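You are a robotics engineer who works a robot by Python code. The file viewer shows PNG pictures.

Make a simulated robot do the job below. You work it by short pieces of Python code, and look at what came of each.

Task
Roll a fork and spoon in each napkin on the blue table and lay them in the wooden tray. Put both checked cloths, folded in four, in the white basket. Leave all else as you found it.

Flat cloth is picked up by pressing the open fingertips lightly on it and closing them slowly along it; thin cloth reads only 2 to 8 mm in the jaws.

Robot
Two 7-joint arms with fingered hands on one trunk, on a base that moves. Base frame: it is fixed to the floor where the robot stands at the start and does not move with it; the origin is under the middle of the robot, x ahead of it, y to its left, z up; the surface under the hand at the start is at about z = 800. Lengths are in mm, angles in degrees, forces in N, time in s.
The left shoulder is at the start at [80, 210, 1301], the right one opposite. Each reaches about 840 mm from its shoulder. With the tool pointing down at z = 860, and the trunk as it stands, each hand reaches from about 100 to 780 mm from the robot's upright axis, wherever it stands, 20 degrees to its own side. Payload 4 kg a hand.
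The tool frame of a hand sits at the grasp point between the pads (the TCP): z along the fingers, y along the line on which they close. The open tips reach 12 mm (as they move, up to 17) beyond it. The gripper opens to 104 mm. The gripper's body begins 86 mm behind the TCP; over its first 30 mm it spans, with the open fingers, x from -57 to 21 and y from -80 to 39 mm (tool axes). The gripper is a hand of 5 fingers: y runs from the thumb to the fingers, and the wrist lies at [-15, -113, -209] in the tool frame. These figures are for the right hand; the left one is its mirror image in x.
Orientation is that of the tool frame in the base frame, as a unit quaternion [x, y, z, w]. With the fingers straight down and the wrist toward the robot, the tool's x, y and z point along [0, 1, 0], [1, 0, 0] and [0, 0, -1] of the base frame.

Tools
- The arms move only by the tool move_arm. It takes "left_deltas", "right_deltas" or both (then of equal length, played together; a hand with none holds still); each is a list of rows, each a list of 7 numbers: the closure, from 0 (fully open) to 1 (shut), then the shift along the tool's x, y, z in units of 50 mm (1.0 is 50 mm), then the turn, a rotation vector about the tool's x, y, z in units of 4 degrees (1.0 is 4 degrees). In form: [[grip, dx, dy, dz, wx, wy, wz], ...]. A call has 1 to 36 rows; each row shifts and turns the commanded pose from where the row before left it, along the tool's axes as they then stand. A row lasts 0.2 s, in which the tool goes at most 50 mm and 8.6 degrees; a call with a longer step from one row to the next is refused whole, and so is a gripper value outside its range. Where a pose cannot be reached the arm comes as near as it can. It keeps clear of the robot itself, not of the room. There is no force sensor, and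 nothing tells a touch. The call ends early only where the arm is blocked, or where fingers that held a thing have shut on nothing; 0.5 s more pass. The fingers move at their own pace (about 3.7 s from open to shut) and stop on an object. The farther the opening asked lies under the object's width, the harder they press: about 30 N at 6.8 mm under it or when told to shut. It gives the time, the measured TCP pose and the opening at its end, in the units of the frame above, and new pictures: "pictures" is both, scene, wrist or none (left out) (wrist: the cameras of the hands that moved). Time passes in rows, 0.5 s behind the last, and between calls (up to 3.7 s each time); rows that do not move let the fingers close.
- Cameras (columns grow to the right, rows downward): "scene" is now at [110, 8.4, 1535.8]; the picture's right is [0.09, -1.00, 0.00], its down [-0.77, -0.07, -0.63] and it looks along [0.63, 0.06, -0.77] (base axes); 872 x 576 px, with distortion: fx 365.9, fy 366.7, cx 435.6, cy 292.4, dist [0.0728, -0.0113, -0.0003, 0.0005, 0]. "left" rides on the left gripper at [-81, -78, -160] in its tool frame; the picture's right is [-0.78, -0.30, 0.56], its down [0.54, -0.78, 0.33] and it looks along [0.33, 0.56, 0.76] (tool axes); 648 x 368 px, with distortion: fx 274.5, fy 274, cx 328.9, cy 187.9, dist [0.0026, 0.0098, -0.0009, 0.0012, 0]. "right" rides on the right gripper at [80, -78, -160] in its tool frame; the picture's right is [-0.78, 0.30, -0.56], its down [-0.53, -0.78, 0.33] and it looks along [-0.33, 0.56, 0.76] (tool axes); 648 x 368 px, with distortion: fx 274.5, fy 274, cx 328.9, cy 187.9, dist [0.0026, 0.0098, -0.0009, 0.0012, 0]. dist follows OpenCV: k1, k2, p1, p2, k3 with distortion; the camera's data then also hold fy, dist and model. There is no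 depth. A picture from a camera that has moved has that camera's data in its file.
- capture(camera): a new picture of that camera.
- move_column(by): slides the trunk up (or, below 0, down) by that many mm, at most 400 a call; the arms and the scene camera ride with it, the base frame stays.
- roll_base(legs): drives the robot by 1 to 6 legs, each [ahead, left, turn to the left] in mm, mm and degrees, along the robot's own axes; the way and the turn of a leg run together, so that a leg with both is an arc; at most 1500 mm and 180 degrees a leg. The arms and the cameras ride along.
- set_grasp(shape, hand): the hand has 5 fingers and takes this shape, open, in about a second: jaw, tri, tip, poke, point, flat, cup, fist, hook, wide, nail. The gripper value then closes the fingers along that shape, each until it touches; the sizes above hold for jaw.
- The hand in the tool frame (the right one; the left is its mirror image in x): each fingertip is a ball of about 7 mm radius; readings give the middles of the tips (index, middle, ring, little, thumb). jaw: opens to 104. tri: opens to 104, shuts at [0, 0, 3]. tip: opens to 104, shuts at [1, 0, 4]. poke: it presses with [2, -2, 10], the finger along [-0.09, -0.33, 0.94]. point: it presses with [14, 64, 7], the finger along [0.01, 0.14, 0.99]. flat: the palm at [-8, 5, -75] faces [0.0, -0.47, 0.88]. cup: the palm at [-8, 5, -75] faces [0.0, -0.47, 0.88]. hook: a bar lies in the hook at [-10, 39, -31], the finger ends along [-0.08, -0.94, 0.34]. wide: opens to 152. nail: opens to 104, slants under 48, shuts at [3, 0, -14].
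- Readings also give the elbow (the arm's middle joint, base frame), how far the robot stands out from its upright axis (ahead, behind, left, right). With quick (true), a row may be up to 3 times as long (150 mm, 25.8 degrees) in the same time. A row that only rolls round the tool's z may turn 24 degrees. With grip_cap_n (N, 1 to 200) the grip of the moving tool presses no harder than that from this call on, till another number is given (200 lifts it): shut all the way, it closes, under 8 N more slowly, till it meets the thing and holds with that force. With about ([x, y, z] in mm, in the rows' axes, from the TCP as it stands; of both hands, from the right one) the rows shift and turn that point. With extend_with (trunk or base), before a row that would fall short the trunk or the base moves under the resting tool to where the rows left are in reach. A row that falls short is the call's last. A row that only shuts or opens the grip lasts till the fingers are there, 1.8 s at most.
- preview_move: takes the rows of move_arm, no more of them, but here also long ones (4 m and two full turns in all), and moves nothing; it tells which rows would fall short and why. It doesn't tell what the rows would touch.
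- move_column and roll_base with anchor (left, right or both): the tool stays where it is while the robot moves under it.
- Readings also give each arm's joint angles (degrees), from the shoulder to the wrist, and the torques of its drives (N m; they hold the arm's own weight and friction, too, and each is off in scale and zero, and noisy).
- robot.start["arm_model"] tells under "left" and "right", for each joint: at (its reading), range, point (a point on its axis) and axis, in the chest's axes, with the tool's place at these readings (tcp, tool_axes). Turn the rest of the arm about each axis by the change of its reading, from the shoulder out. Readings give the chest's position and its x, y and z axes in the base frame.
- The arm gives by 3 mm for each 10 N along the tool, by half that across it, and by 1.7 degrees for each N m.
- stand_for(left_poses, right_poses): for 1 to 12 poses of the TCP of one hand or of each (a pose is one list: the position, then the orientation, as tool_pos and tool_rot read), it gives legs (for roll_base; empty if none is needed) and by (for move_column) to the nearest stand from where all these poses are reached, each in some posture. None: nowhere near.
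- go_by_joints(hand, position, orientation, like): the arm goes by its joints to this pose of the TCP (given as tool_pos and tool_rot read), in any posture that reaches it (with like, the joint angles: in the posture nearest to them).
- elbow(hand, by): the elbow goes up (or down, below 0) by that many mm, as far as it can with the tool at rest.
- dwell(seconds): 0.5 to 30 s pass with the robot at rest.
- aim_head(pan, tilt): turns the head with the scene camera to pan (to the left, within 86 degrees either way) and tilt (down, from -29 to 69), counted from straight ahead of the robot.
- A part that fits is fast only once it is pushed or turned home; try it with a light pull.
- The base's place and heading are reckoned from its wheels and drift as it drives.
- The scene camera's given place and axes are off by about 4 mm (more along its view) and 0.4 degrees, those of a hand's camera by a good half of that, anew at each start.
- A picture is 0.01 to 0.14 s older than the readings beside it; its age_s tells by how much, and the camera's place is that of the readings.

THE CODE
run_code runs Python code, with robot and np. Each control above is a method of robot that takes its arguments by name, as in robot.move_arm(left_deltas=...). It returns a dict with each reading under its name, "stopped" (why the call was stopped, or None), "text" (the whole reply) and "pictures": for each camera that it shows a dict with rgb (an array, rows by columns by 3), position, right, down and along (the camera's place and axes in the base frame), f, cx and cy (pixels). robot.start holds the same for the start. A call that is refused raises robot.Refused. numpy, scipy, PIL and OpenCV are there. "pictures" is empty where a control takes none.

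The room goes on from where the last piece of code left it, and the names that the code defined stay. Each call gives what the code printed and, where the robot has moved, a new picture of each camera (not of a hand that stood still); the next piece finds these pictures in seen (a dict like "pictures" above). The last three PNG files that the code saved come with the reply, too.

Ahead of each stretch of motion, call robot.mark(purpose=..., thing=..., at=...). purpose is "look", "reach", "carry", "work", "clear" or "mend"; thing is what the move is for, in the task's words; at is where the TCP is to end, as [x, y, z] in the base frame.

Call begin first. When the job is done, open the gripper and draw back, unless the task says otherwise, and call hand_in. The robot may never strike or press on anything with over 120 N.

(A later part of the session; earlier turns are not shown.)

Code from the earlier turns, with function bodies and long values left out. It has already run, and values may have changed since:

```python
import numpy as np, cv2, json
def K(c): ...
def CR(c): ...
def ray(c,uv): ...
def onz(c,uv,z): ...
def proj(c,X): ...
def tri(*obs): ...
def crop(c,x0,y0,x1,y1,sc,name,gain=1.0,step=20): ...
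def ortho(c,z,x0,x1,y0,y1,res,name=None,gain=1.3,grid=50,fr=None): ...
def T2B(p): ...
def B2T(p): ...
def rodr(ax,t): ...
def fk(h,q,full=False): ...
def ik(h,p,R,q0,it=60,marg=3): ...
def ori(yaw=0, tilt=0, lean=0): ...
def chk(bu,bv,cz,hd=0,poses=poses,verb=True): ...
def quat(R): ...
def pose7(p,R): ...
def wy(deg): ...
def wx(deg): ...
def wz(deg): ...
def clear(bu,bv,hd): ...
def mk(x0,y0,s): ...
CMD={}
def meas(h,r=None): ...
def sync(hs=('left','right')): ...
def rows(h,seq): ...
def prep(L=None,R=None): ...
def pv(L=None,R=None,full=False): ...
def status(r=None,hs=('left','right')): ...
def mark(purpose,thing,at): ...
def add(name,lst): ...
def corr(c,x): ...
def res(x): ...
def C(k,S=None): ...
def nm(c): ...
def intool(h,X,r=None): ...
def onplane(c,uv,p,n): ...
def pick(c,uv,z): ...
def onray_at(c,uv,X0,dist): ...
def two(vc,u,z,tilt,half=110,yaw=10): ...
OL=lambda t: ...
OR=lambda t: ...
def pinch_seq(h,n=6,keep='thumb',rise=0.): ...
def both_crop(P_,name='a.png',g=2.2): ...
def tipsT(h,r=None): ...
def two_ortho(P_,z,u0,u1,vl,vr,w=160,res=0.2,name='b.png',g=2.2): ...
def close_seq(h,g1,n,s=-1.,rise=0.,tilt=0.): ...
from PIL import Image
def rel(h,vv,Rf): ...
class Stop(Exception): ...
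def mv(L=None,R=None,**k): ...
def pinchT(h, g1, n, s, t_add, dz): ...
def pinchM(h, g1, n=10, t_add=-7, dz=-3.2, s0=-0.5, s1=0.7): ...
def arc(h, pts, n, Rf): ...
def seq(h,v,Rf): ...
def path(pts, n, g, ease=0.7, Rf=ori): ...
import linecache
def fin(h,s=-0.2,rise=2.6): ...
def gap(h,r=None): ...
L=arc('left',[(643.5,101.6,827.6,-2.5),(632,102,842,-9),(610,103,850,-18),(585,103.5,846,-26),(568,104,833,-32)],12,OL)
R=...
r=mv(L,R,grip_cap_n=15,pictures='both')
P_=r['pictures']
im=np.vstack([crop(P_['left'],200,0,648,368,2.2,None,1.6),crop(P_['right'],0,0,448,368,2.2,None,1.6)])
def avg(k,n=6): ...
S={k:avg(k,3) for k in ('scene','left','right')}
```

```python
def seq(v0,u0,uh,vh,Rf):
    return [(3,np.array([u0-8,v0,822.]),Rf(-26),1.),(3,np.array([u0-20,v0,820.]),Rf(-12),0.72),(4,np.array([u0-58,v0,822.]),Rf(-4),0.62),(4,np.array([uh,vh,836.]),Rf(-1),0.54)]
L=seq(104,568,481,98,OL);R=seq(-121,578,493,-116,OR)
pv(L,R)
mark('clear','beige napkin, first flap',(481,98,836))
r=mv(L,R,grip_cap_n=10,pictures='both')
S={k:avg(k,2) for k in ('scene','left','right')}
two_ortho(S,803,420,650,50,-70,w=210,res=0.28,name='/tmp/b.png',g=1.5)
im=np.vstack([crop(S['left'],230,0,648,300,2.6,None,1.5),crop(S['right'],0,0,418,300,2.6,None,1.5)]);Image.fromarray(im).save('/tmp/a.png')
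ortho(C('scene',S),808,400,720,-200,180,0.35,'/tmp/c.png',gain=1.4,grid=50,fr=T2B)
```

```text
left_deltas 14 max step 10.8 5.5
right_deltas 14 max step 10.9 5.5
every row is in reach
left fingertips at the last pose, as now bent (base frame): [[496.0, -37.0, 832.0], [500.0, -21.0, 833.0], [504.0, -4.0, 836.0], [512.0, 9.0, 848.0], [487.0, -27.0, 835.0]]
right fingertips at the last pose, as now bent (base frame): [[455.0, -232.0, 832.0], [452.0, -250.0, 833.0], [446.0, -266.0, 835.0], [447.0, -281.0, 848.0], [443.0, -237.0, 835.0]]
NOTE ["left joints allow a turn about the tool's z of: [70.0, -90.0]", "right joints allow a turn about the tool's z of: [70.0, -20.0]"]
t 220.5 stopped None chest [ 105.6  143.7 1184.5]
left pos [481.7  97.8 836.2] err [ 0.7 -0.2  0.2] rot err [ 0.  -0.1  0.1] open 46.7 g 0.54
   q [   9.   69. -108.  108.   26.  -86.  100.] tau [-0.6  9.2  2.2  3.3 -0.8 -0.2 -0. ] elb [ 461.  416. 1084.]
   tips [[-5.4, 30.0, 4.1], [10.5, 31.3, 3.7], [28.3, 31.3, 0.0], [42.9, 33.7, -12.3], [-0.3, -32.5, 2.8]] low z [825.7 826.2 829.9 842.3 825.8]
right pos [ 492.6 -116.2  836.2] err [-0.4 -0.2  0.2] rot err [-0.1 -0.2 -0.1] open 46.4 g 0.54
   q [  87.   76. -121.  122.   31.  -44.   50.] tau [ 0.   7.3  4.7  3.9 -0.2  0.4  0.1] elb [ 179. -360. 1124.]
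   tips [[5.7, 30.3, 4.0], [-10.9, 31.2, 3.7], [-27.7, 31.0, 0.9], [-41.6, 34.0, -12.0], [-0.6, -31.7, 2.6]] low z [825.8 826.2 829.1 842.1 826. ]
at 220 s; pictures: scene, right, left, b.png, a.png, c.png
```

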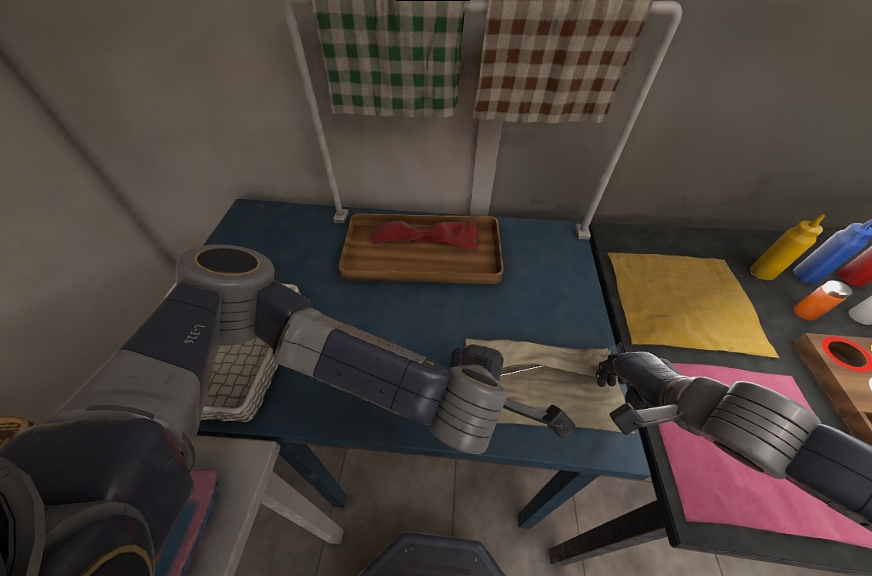

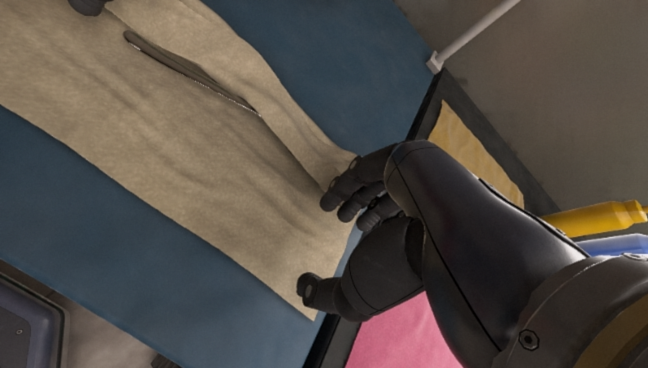

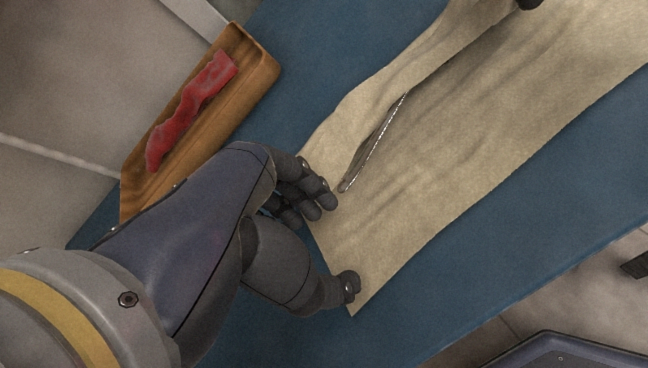

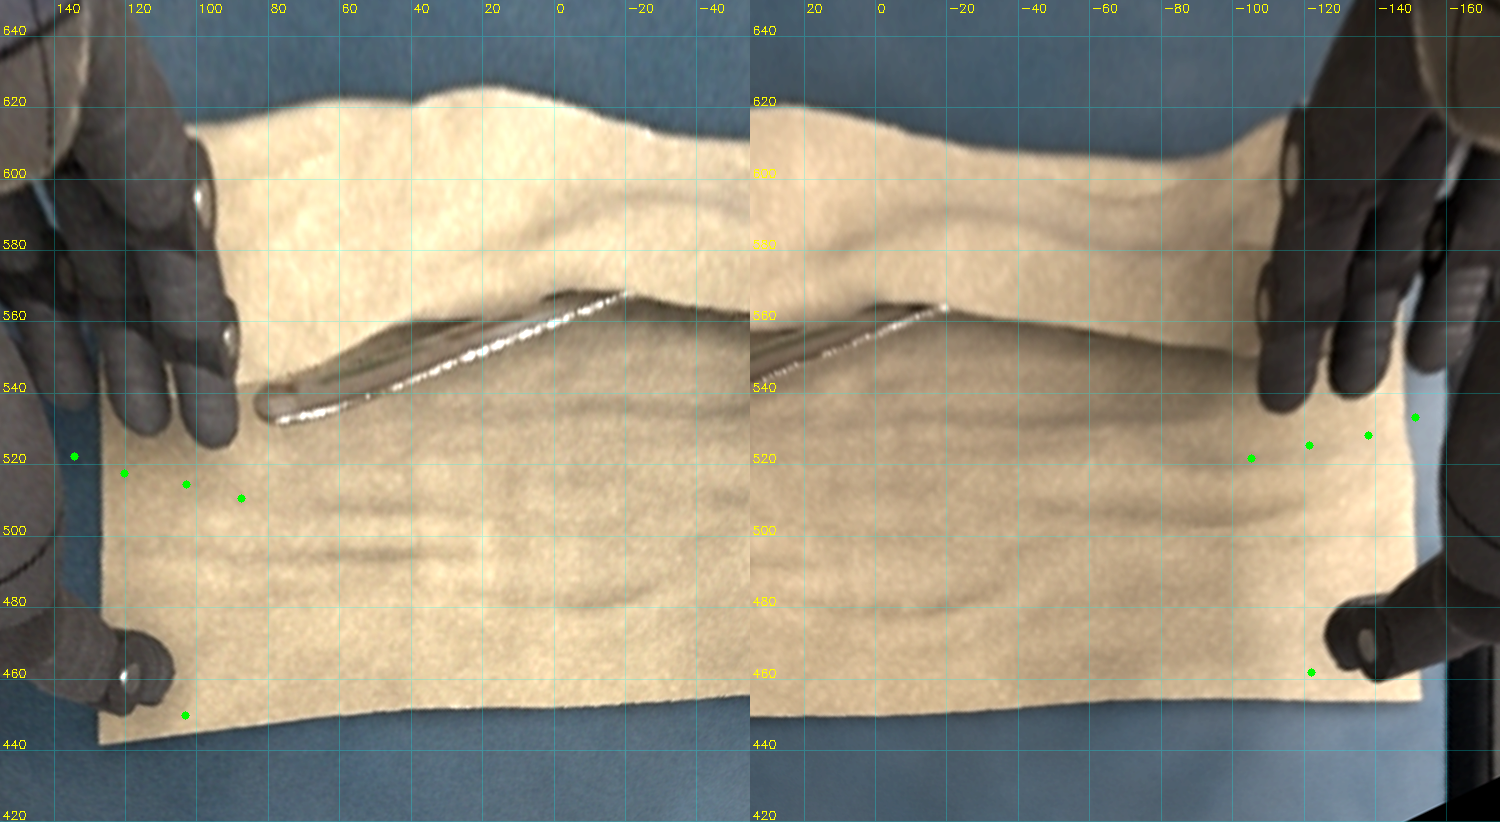

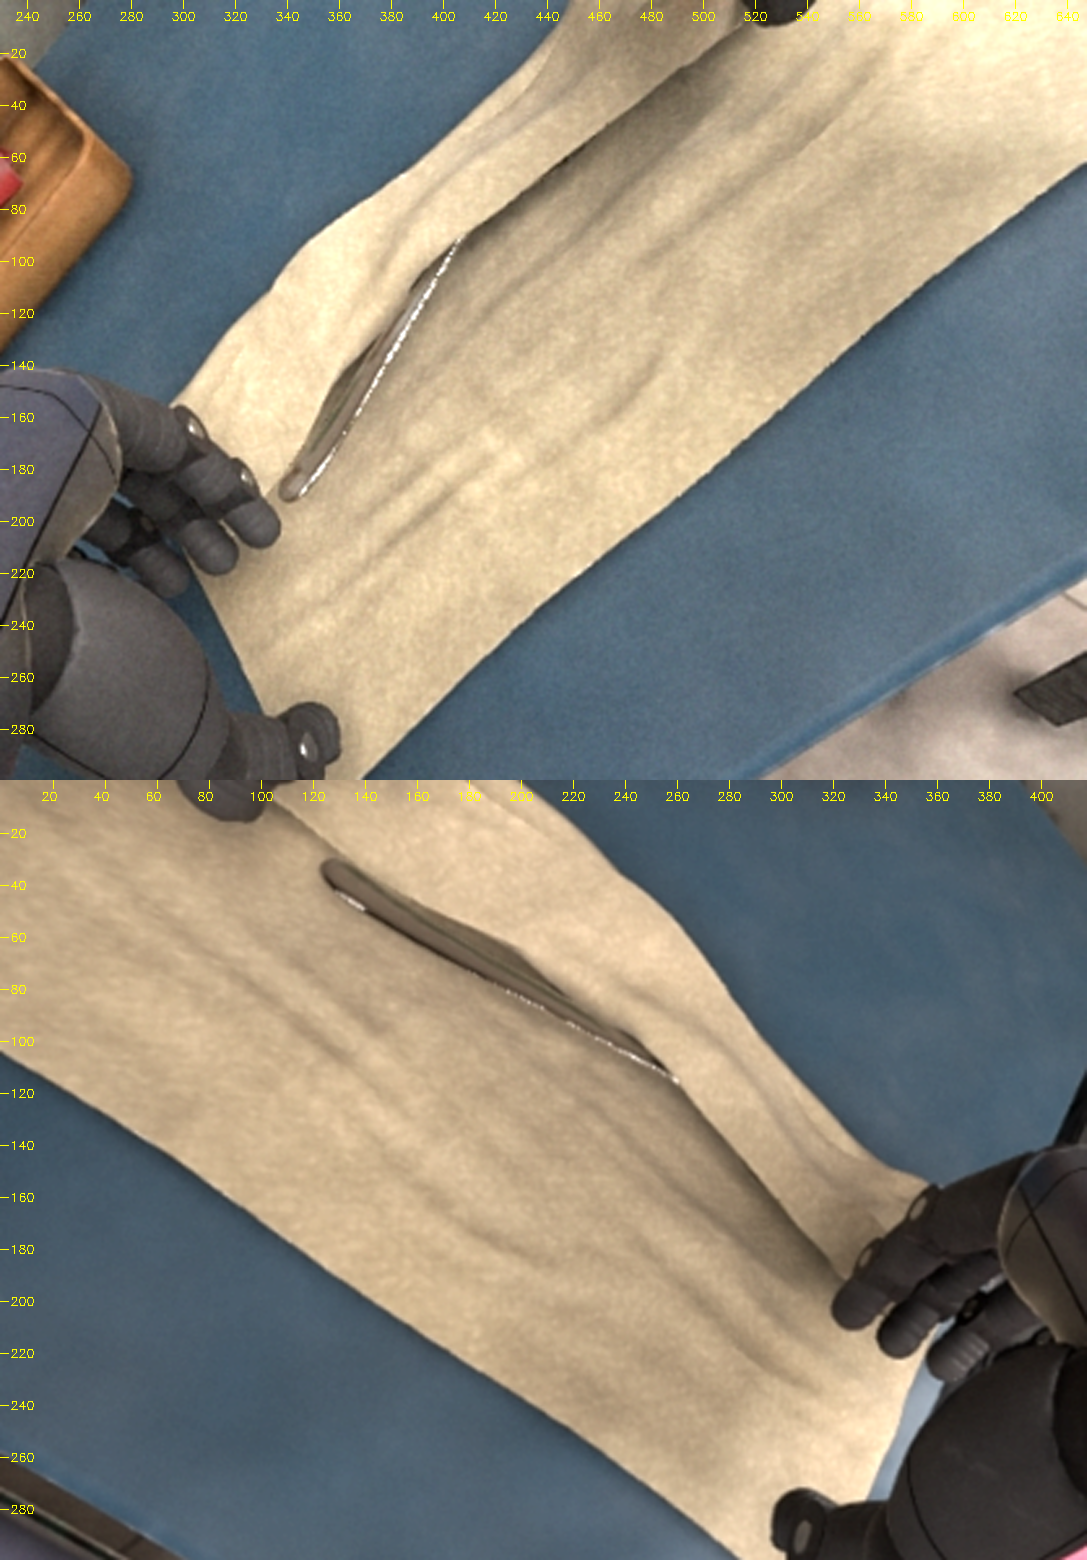

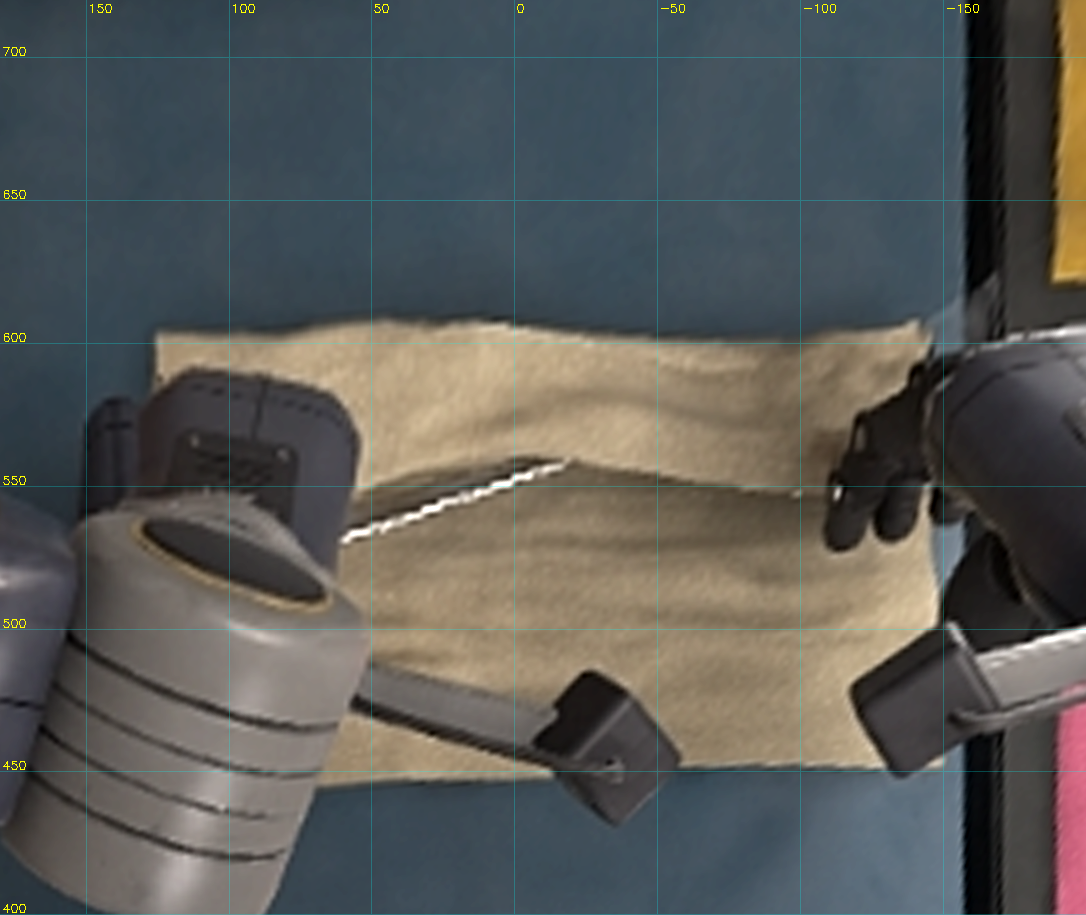

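```python
mark('reach','beige napkin, near edge',(481,98,809.2))
r=mv([(4,np.array([481,98,809.2]),OL(-1.3),0.54)],[(4,np.array([490.5,-116,809.]),OR(-1.3),0.54)],grip_cap_n=10)
mark('work','beige napkin, near edge',(484,98,810))
r=mv(pinchM('left',0.82,9,-4,-1.8,-0.1,0.5),pinchM('right',0.82,9,-4,-1.8,-0.1,0.5),grip_cap_n=10,pictures='wrist');r1=r
S={k:robot.capture(camera=k)['pictures'][k] for k in ('scene','left','right')}
two_ortho(S,803,420,620,65,-85,w=180,res=0.24,name='/tmp/b.png',g=1.5)
both_crop(S,'/tmp/a.png',1.6)
```

```text
NOTE ["left joints allow a turn about the tool's z of: [80.0, -90.0]", "right joints allow a turn about the tool's z of: [80.0, -30.0]"]
t 221.7 stopped None chest [ 104.   144.5 1184.8]
left pos [480.6  97.8 812.8] err [-0.4 -0.2  3.6] rot err [0.  0.3 0.1] open 47.5 g 0.54
   q [   9.   66. -110.  106.   23.  -84.  100.] tau [ 0.3  7.8  0.6  1.6 -0.1 -0.1 -0.2] elb [ 456.  415. 1071.]
   tips [[-5.4, 30.0, 4.1], [10.5, 31.3, 3.7], [28.3, 31.3, 0.0], [42.9, 33.7, -12.3], [0.9, -32.0, 2.4]] low z [802.2 802.7 806.4 818.8 802.9]
right pos [ 489.6 -115.4  812.3] err [-0.9  0.6  3.3] rot err [-0.1  0.3  0. ] open 46.7 g 0.54
   q [  88.   72. -124.  119.   26.  -42.   49.] tau [ 0.   7.   2.7  2.5 -0.  -0.1  0. ] elb [ 175. -355. 1105.]
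   tips [[5.7, 30.3, 4.0], [-10.9, 31.2, 3.7], [-27.7, 31.0, 0.9], [-41.6, 34.0, -12.0], [0.0, -30.9, 2.8]] low z [801.8 802.2 805.1 818.1 802. ]
NOTE ["left joints allow a turn about the tool's z of: [360.0, -90.0]", "right joints allow a turn about the tool's z of: [90.0, -40.0]"]
t 224.0 stopped None chest [ 104.4  144.4 1183.9]
left pos [484.4  97.  811.2] err [ 0.1 -0.5  3.8] rot err [-0.2 -0.1  0. ] open 14.6 g 0.82
   q [   8.   66. -113.  106.   18.  -85.  104.] tau [ 0.2  6.7  0.5  2.3  0.2 -0.1 -0.1] elb [ 458.  409. 1070.]
   tips [[-5.9, 10.9, 2.8], [11.4, 12.9, 3.2], [26.7, 9.2, -0.1], [41.9, 10.4, -12.3], [-1.2, -6.3, 0.0]] low z [802.4 802.4 805.5 818.  803.6]
right pos [ 493.6 -114.8  809.5] err [-0.2  0.6  2.3] rot err [0.3 0.1 0.1] open 20.8 g 0.82
   q [  92.   69. -126.  120.   19.  -39.   49.] tau [ 1.   6.1  2.5  3.  -0.1  0.   0. ] elb [ 153. -348. 1087.]
   tips [[6.0, 10.7, 1.6], [-11.4, 15.7, 2.8], [-28.9, 14.4, 0.7], [-43.1, 16.0, -12.2], [1.0, -6.5, -0.9]] low z [801.8 801.3 803.4 816.6 802.8]
at 224 s; pictures: scene, right, left, b.png, a.png
```

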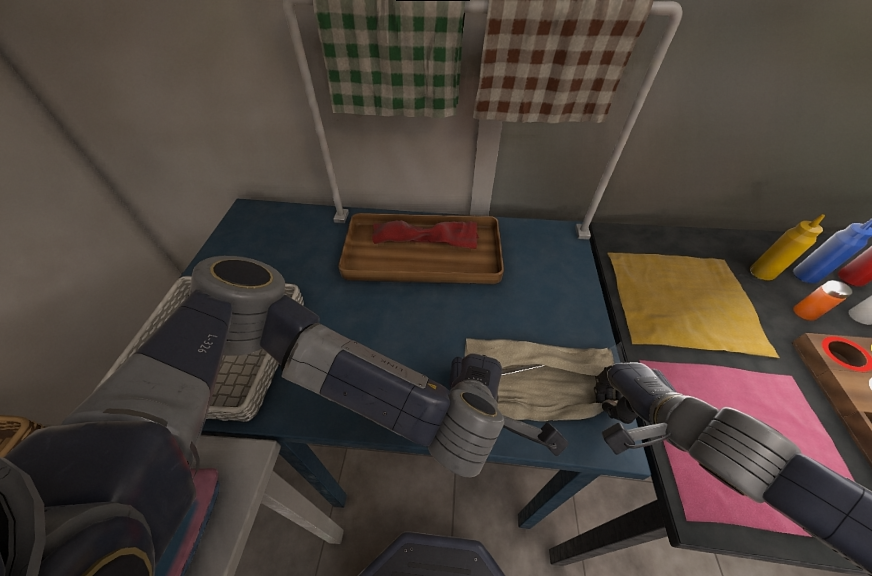

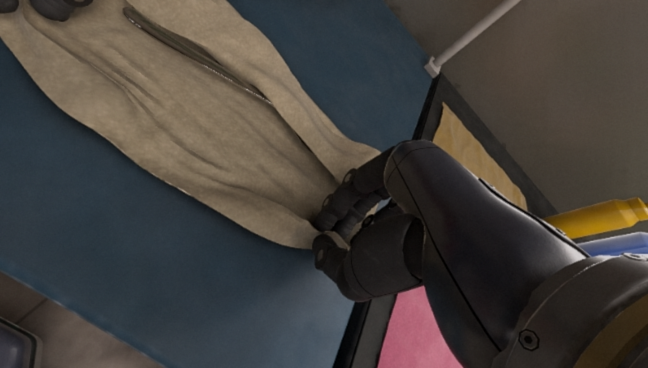

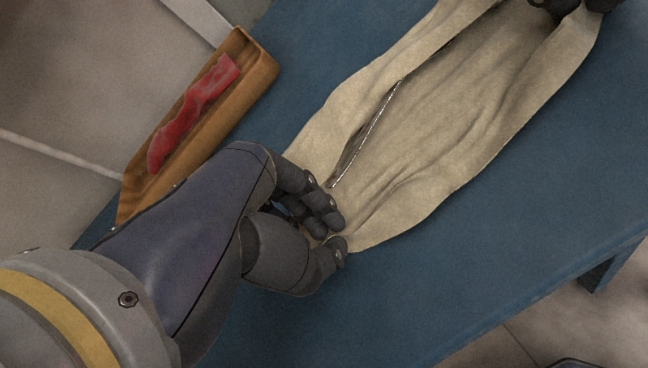

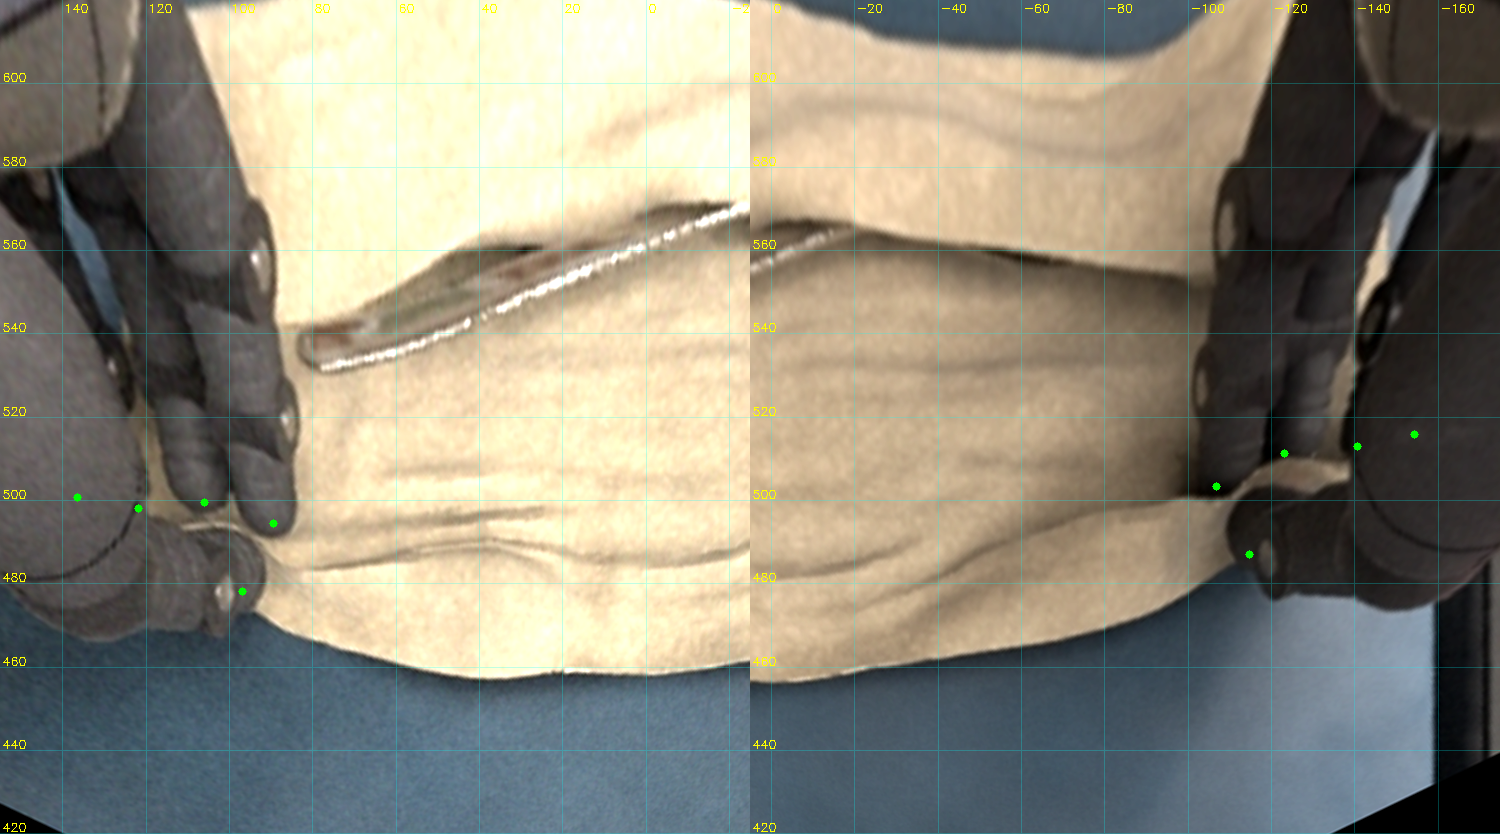

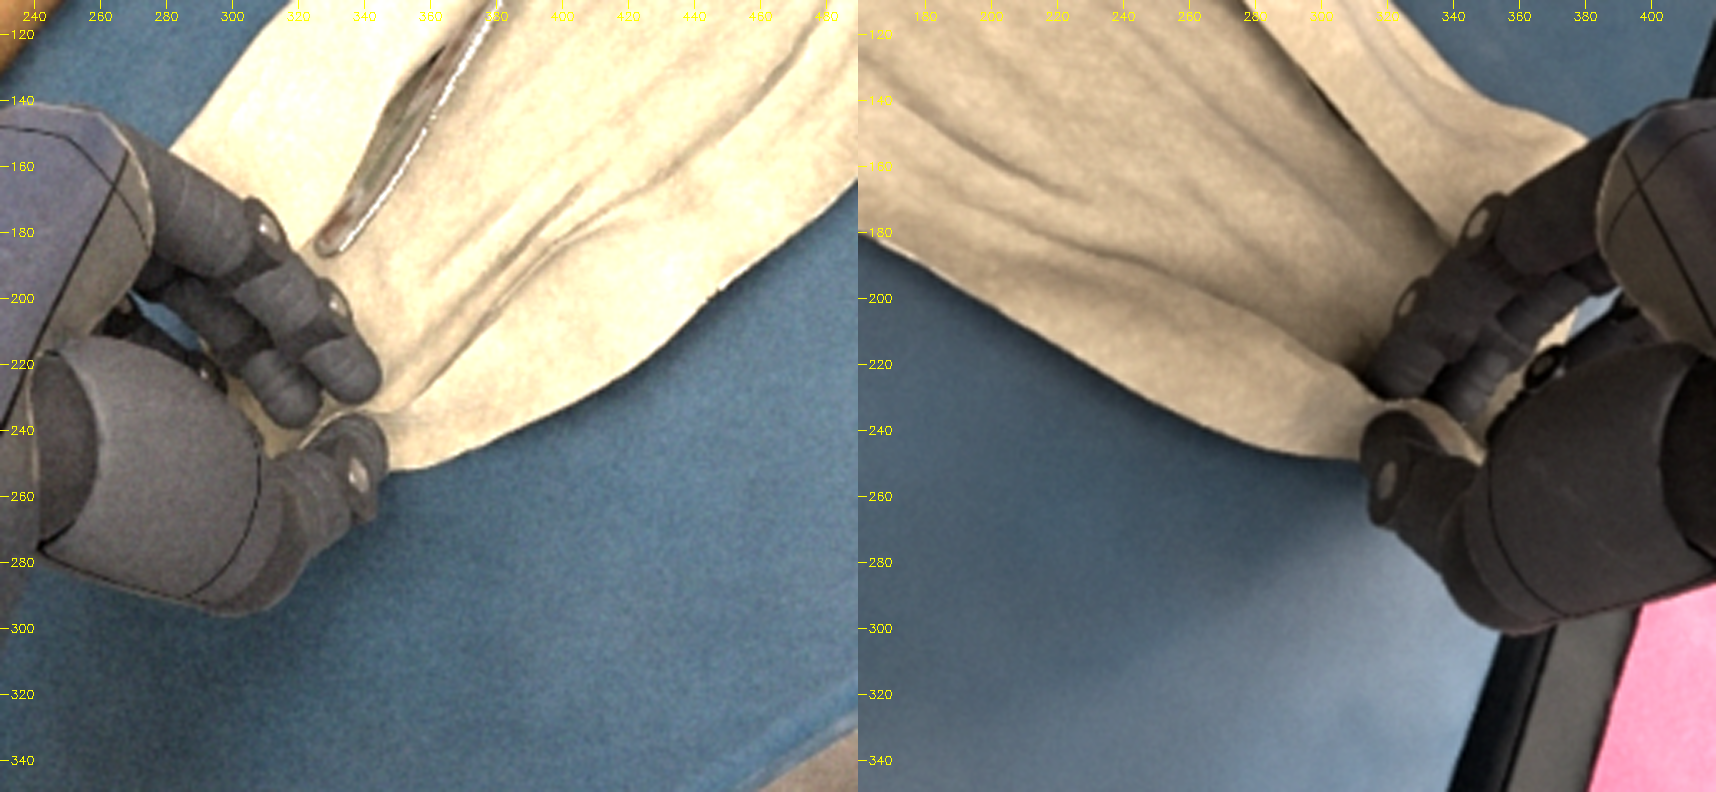

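```python
def fin(h,s=0.2,rise=2.0):
    s=close_seq(h,1,3,s,rise,0);return s+[s[-1]]*3
r=mv(fin('left',0.2,2.2),fin('right',0.2,1.8),grip_cap_n=13)
print(gap('left'),gap('right'))
r=mv([(3,CMD['left'][0]+[5,0,17],None,1)],[(3,CMD['right'][0]+[5,0,17],None,1)],pictures='both')
S={k:robot.capture(camera=k)['pictures'][k] for k in ('scene','left','right')}
both_crop(S,'/tmp/a.png',1.4)
print(gap('left'),gap('right'))
```

```text
NOTE ["left joints allow a turn about the tool's z of: [360.0, -90.0]", "right joints allow a turn about the tool's z of: [90.0, -40.0]"]
t 225.9 stopped None chest [ 104.4  144.3 1183.9]
left pos [486.   97.4 811.4] err [-0.2  0.3  1.8] rot err [-0.  -0.1  0. ] open 8.1 g 1.0
   q [   8.   66. -113.  106.   18.  -85.  104.] tau [-0.7  7.9  1.3  2.5 -0.5 -0.1 -0.1] elb [ 458.  409. 1070.]
   tips [[-6.6, 9.5, 3.2], [10.5, 7.9, 2.1], [27.3, 6.0, -0.2], [42.2, 7.5, -12.1], [-0.9, -3.6, 0.0]] low z [802.  803.2 805.6 817.8 804. ]
right pos [ 494.6 -114.2  810.7] err [-1.1  0.8  1.7] rot err [0.3 0.1 0.1] open 9.5 g 1.0
   q [  92.   69. -126.  120.   20.  -40.   49.] tau [ 0.5  6.3  3.4  3.2 -0.2  0.1  0. ] elb [ 154. -349. 1087.]
   tips [[5.8, 10.2, 2.5], [-11.3, 10.4, 1.2], [-28.6, 6.7, -0.3], [-43.0, 9.6, -11.8], [1.4, -3.9, -0.3]] low z [802.1 803.6 804.9 816.8 803.6]
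[14.6 16.3] [15.  19.2]
NOTE ["left joints allow a turn about the tool's z of: [80.0, -90.0]", "right joints allow a turn about the tool's z of: [90.0, -30.0]"]
t 227.0 stopped None chest [ 105.7  143.8 1184.7]
left pos [491.4  96.7 826.6] err [ 0.2 -0.4 -0. ] rot err [ 0.1 -0.1  0.1] open 7.0 g 1.0
   q [   8.   68. -111.  107.   20.  -86.  102.] tau [-0.6  8.6  2.2  2.8 -0.9 -0.2 -0. ] elb [ 461.  410. 1080.]
   tips [[-6.7, 9.6, 2.6], [10.7, 6.6, 3.4], [27.0, 4.6, -0.1], [42.2, 7.5, -12.1], [-0.9, -3.6, 0.0]] low z [817.8 817.  820.6 833.1 819.3]
right pos [ 499.8 -115.3  825.5] err [-0.8 -0.3 -0.5] rot err [ 0.3  0.2 -0.1] open 8.4 g 1.0
   q [  90.   71. -123.  121.   23.  -41.   49.] tau [ 0.6  6.2  4.2  3.8 -0.3  0.5  0.1] elb [ 161. -352. 1098.]
   tips [[6.2, 9.9, 4.4], [-11.3, 10.4, 1.2], [-28.6, 6.7, -0.3], [-42.2, 8.1, -12.1], [1.4, -3.9, -0.3]] low z [814.9 818.3 819.7 831.7 818.4]
[14.7 15.8] [15.3 19.2]
at 227 s; pictures: scene, right, left, a.png
```

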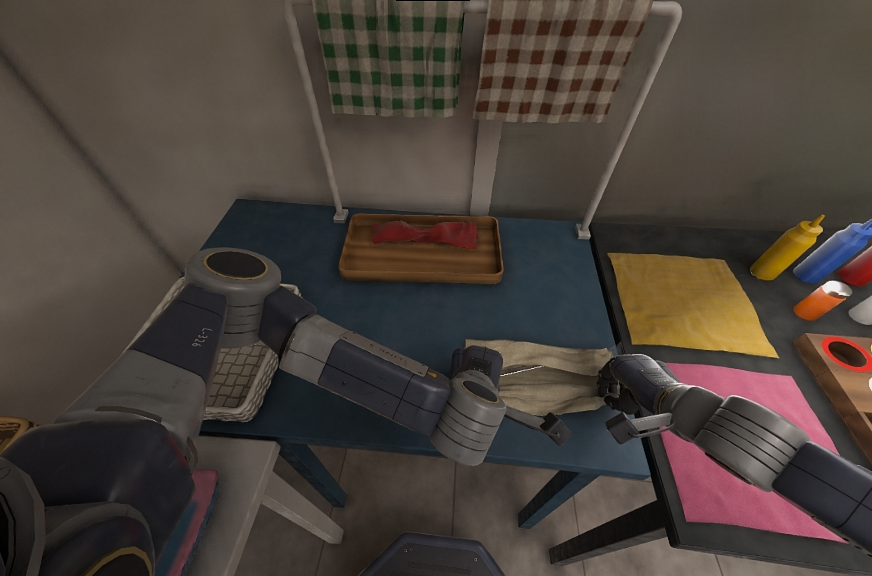

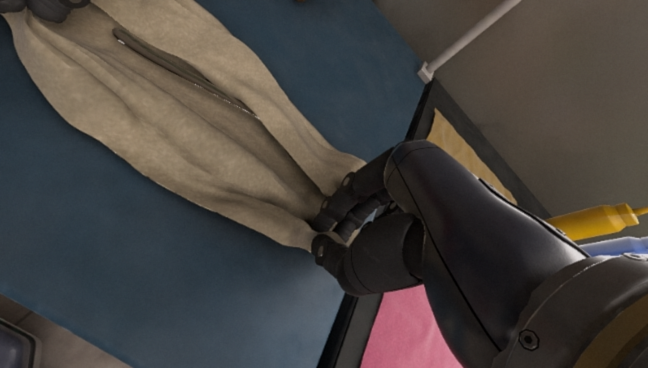

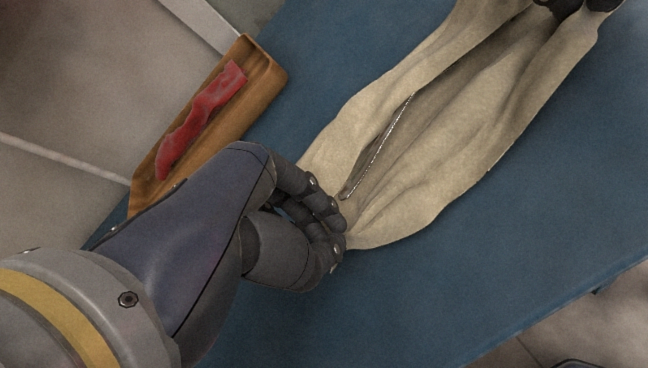

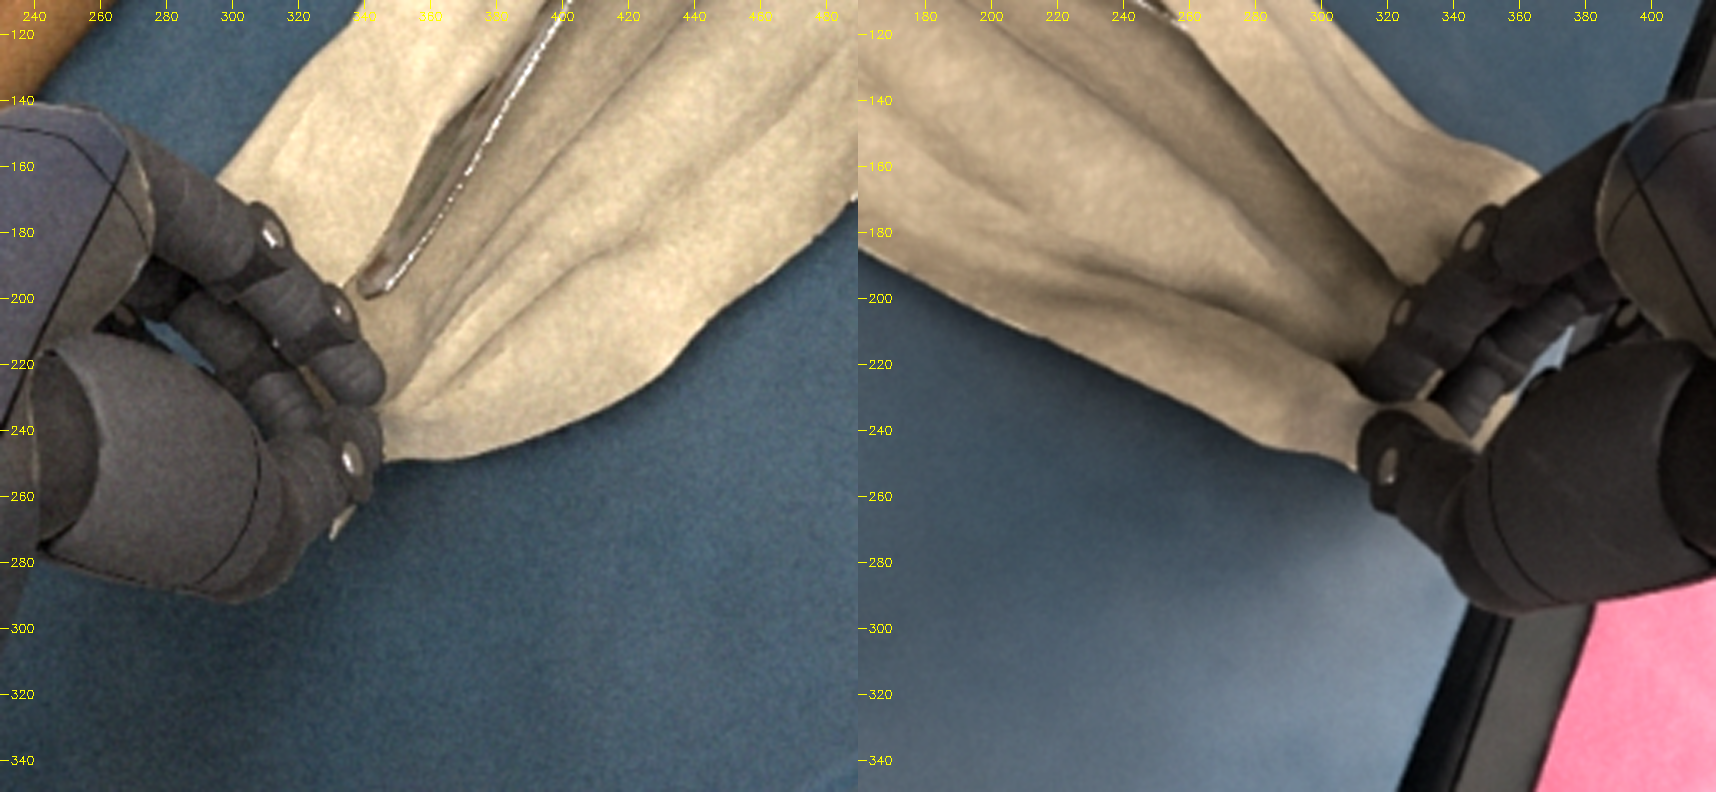

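```python
L=arc('left',[(491.2,97.1,826.6,-5.3),(515,99,848,2),(555,101,858,12),(590,101,851,20),(611,101,836,24)],13,OL)
R=arc('right',[(500.6,-115,826,-5.3),(521,-117,846,2),(556,-119,855,12),(587,-119,849,20),(606,-119,836,24)],13,OR)
pv(L,R)
mark('work','beige napkin, second turn',(611,101,836))
r=mv(L,R,grip_cap_n=15,pictures='both')
P_=r['pictures']
ortho(C('scene',P_),815,480,700,-200,180,0.33,'/tmp/b.png',gain=1.4,grid=50,fr=T2B)
im=np.vstack([crop(P_['left'],200,0,648,368,2.2,None,1.4),crop(P_['right'],0,0,448,368,2.2,None,1.5)]);Image.fromarray(im).save('/tmp/a.png')
print(gap('left'),gap('right'))
```

```text
left_deltas 13 max step 13.2 3.1
right_deltas 13 max step 11.8 3.2
every row is in reach
left fingertips at the last pose, as now bent (base frame): [[620.0, -68.0, 830.0], [625.0, -51.0, 830.0], [631.0, -36.0, 832.0], [644.0, -24.0, 841.0], [613.0, -58.0, 838.0]]
right fingertips at the last pose, as now bent (base frame): [[563.0, -264.0, 829.0], [562.0, -281.0, 829.0], [559.0, -298.0, 831.0], [563.0, -313.0, 841.0], [551.0, -269.0, 837.0]]
NOTE ["left joints allow a turn about the tool's z of: [90.0, -80.0]", "right joints allow a turn about the tool's z of: [130.0, -90.0]"]
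t 230.2 stopped None chest [ 106.8  143.9 1184.2]
left pos [611.  100.8 836.4] err [ 0.  -0.2  0.4] rot err [ 0.1 -0.1 -0. ] open 0.3 g 1.0
   q [  7.  74. -90.  68.  66. -72.  55.] tau [-0.6 12.7  2.5  1.8 -0.2  0.1 -0.1] elb [ 469.  408. 1102.]
   tips [[-6.3, 8.1, 4.0], [11.3, 5.5, 3.0], [26.4, 2.0, -0.3], [42.8, 2.4, -11.5], [-0.9, -2.0, 1.0]] low z [822.9 823.7 827.1 836.1 829.3]
right pos [ 605.7 -118.9  835.8] err [-0.3  0.1 -0.2] rot err [ 0.1 -0.2 -0. ] open 5.7 g 1.0
   q [  51.   86. -109.   81.   88.  -56.   22.] tau [ 0.6 10.9  5.3  0.6  0.1  0.2 -0. ] elb [ 352. -312. 1172.]
   tips [[6.8, 9.6, 4.6], [-10.4, 9.0, 3.3], [-29.0, 6.0, 0.1], [-42.6, 6.1, -12.0], [-0.2, -2.5, -0.5]] low z [821.3 821.5 824.2 834.3 830.2]
[11.8 14.5] [14.9 15.8]
at 230 s; pictures: scene, right, left, b.png, a.png
```

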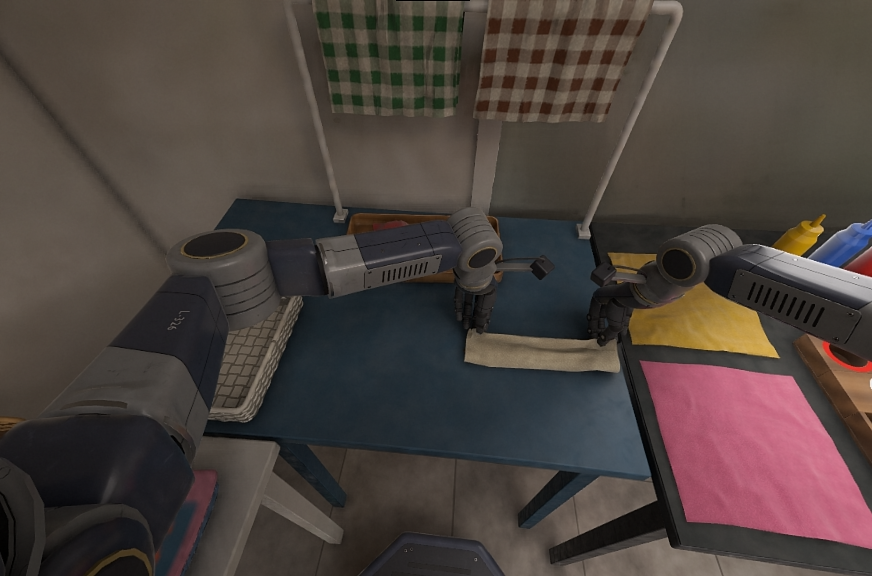

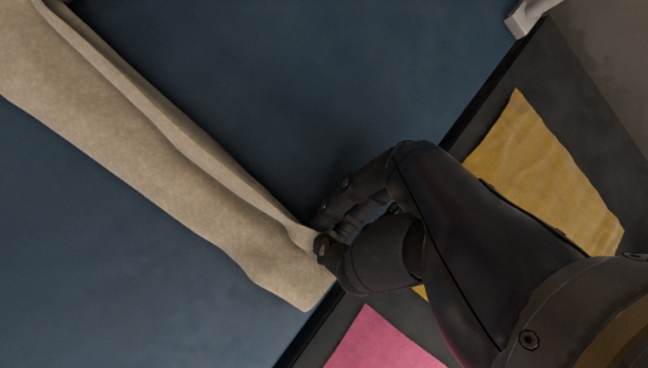

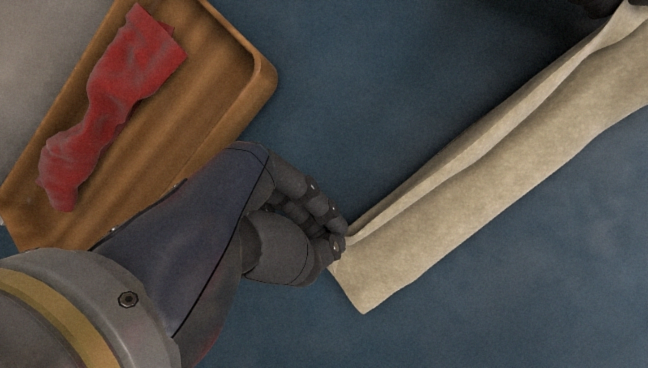

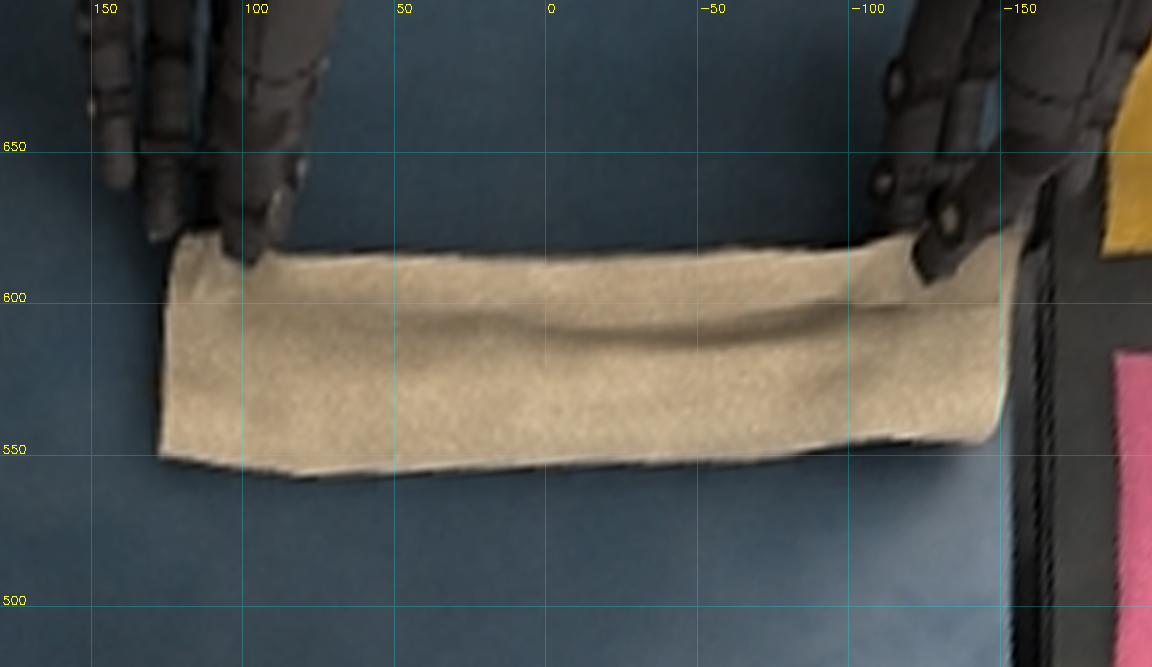

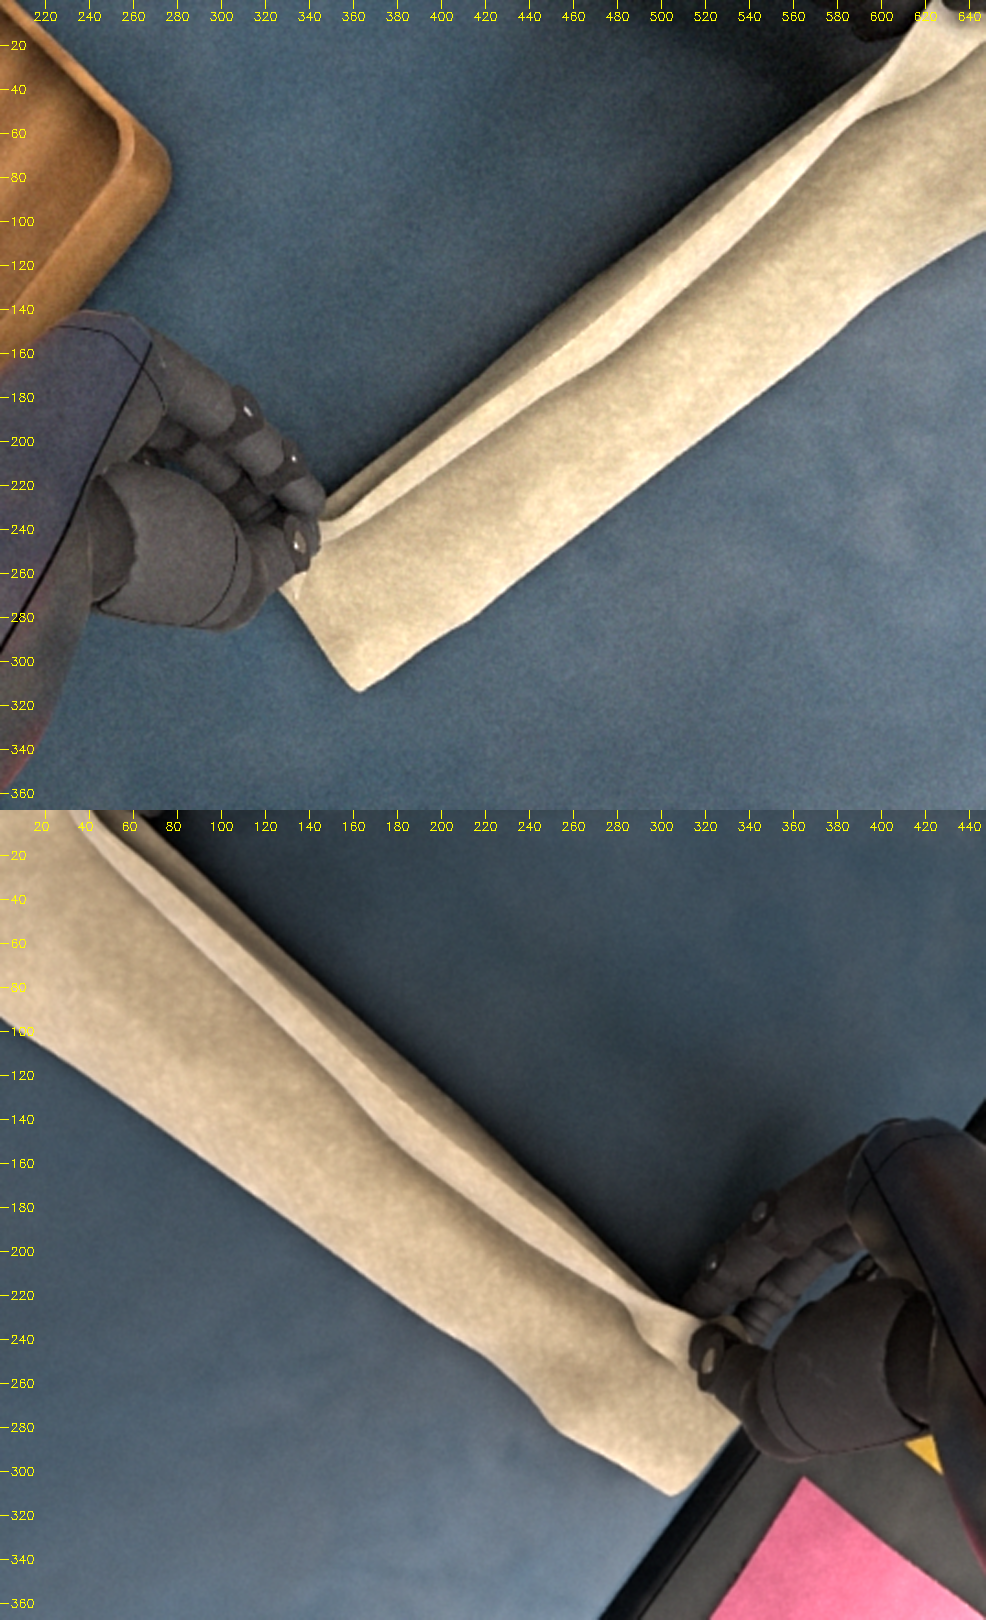

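```python
def seq(v,du,Rf):
    return [(3,np.array([623+du,v,819.]),Rf(18),1.),(3,np.array([638+du,v,815.]),Rf(4),0.72),(4,np.array([672+du,v,814.3]),Rf(-3),0.7),(3,np.array([664+du,v,868.]),Rf(0),0.6)]
L=seq(100,0,OL);R=seq(-118,-3,OR)
pv(L,R)
r=mv(L,R,grip_cap_n=15,pictures='both')
S={k:avg(k,2) for k in ('scene','left','right')}
ortho(C('scene',S),810,480,700,-200,180,0.33,'/tmp/b.png',gain=1.4,grid=50,fr=T2B)
im=np.vstack([crop(S['left'],300,40,648,368,2.6,None,1.4),crop(S['right'],0,40,348,368,2.6,None,1.5)]);Image.fromarray(im).save('/tmp/a.png')
```

```text
left_deltas 13 max step 26.1 5.5
right_deltas 13 max step 26.1 5.5
every row is in reach
left fingertips at the last pose, as now bent (base frame): [[672.0, -82.0, 864.0], [678.0, -66.0, 865.0], [681.0, -49.0, 868.0], [688.0, -35.0, 880.0], [665.0, -72.0, 867.0]]
right fingertips at the last pose, as now bent (base frame): [[618.0, -277.0, 864.0], [616.0, -294.0, 865.0], [611.0, -312.0, 868.0], [612.0, -326.0, 880.0], [605.0, -283.0, 868.0]]
NOTE ["left joints allow a turn about the tool's z of: [120.0, -100.0]", "right joints allow a turn about the tool's z of: [180.0, -10.0]"]
t 233.4 stopped None chest [ 106.9  143.9 1184.6]
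left pos [664.9  99.8 868.4] err [ 0.9 -0.2  0.4] rot err [ 0.1 -0.1  0.2] open 42.1 g 0.6
   q [ 10.  78. -97.  78.  44. -65.  71.] tau [-0.8 11.9  2.5  1.4 -0.7  0.4 -0.1] elb [ 471.  421. 1123.]
   tips [[-6.3, 27.8, 4.1], [11.0, 28.0, 4.7], [27.9, 27.8, 0.4], [42.6, 29.4, -12.2], [0.2, -29.6, 3.5]] low z [857.3 856.7 861.1 873.7 857.9]
right pos [ 660.5 -118.2  867.7] err [-0.5 -0.2 -0.3] rot err [0.2 0.1 0. ] open 41.0 g 0.6
   q [  57.   87. -109.   91.   63.  -39.   39.] tau [ 0.4 10.6  5.9  0.8 -0.1  0.6  0. ] elb [ 326. -329. 1176.]
   tips [[6.2, 27.9, 4.0], [-10.3, 28.4, 4.3], [-27.7, 29.2, 0.3], [-42.1, 30.9, -12.2], [-0.4, -29.4, 3.7]] low z [856.7 856.3 860.2 872.7 857. ]
at 233 s; pictures: scene, right, left, b.png, a.png
```

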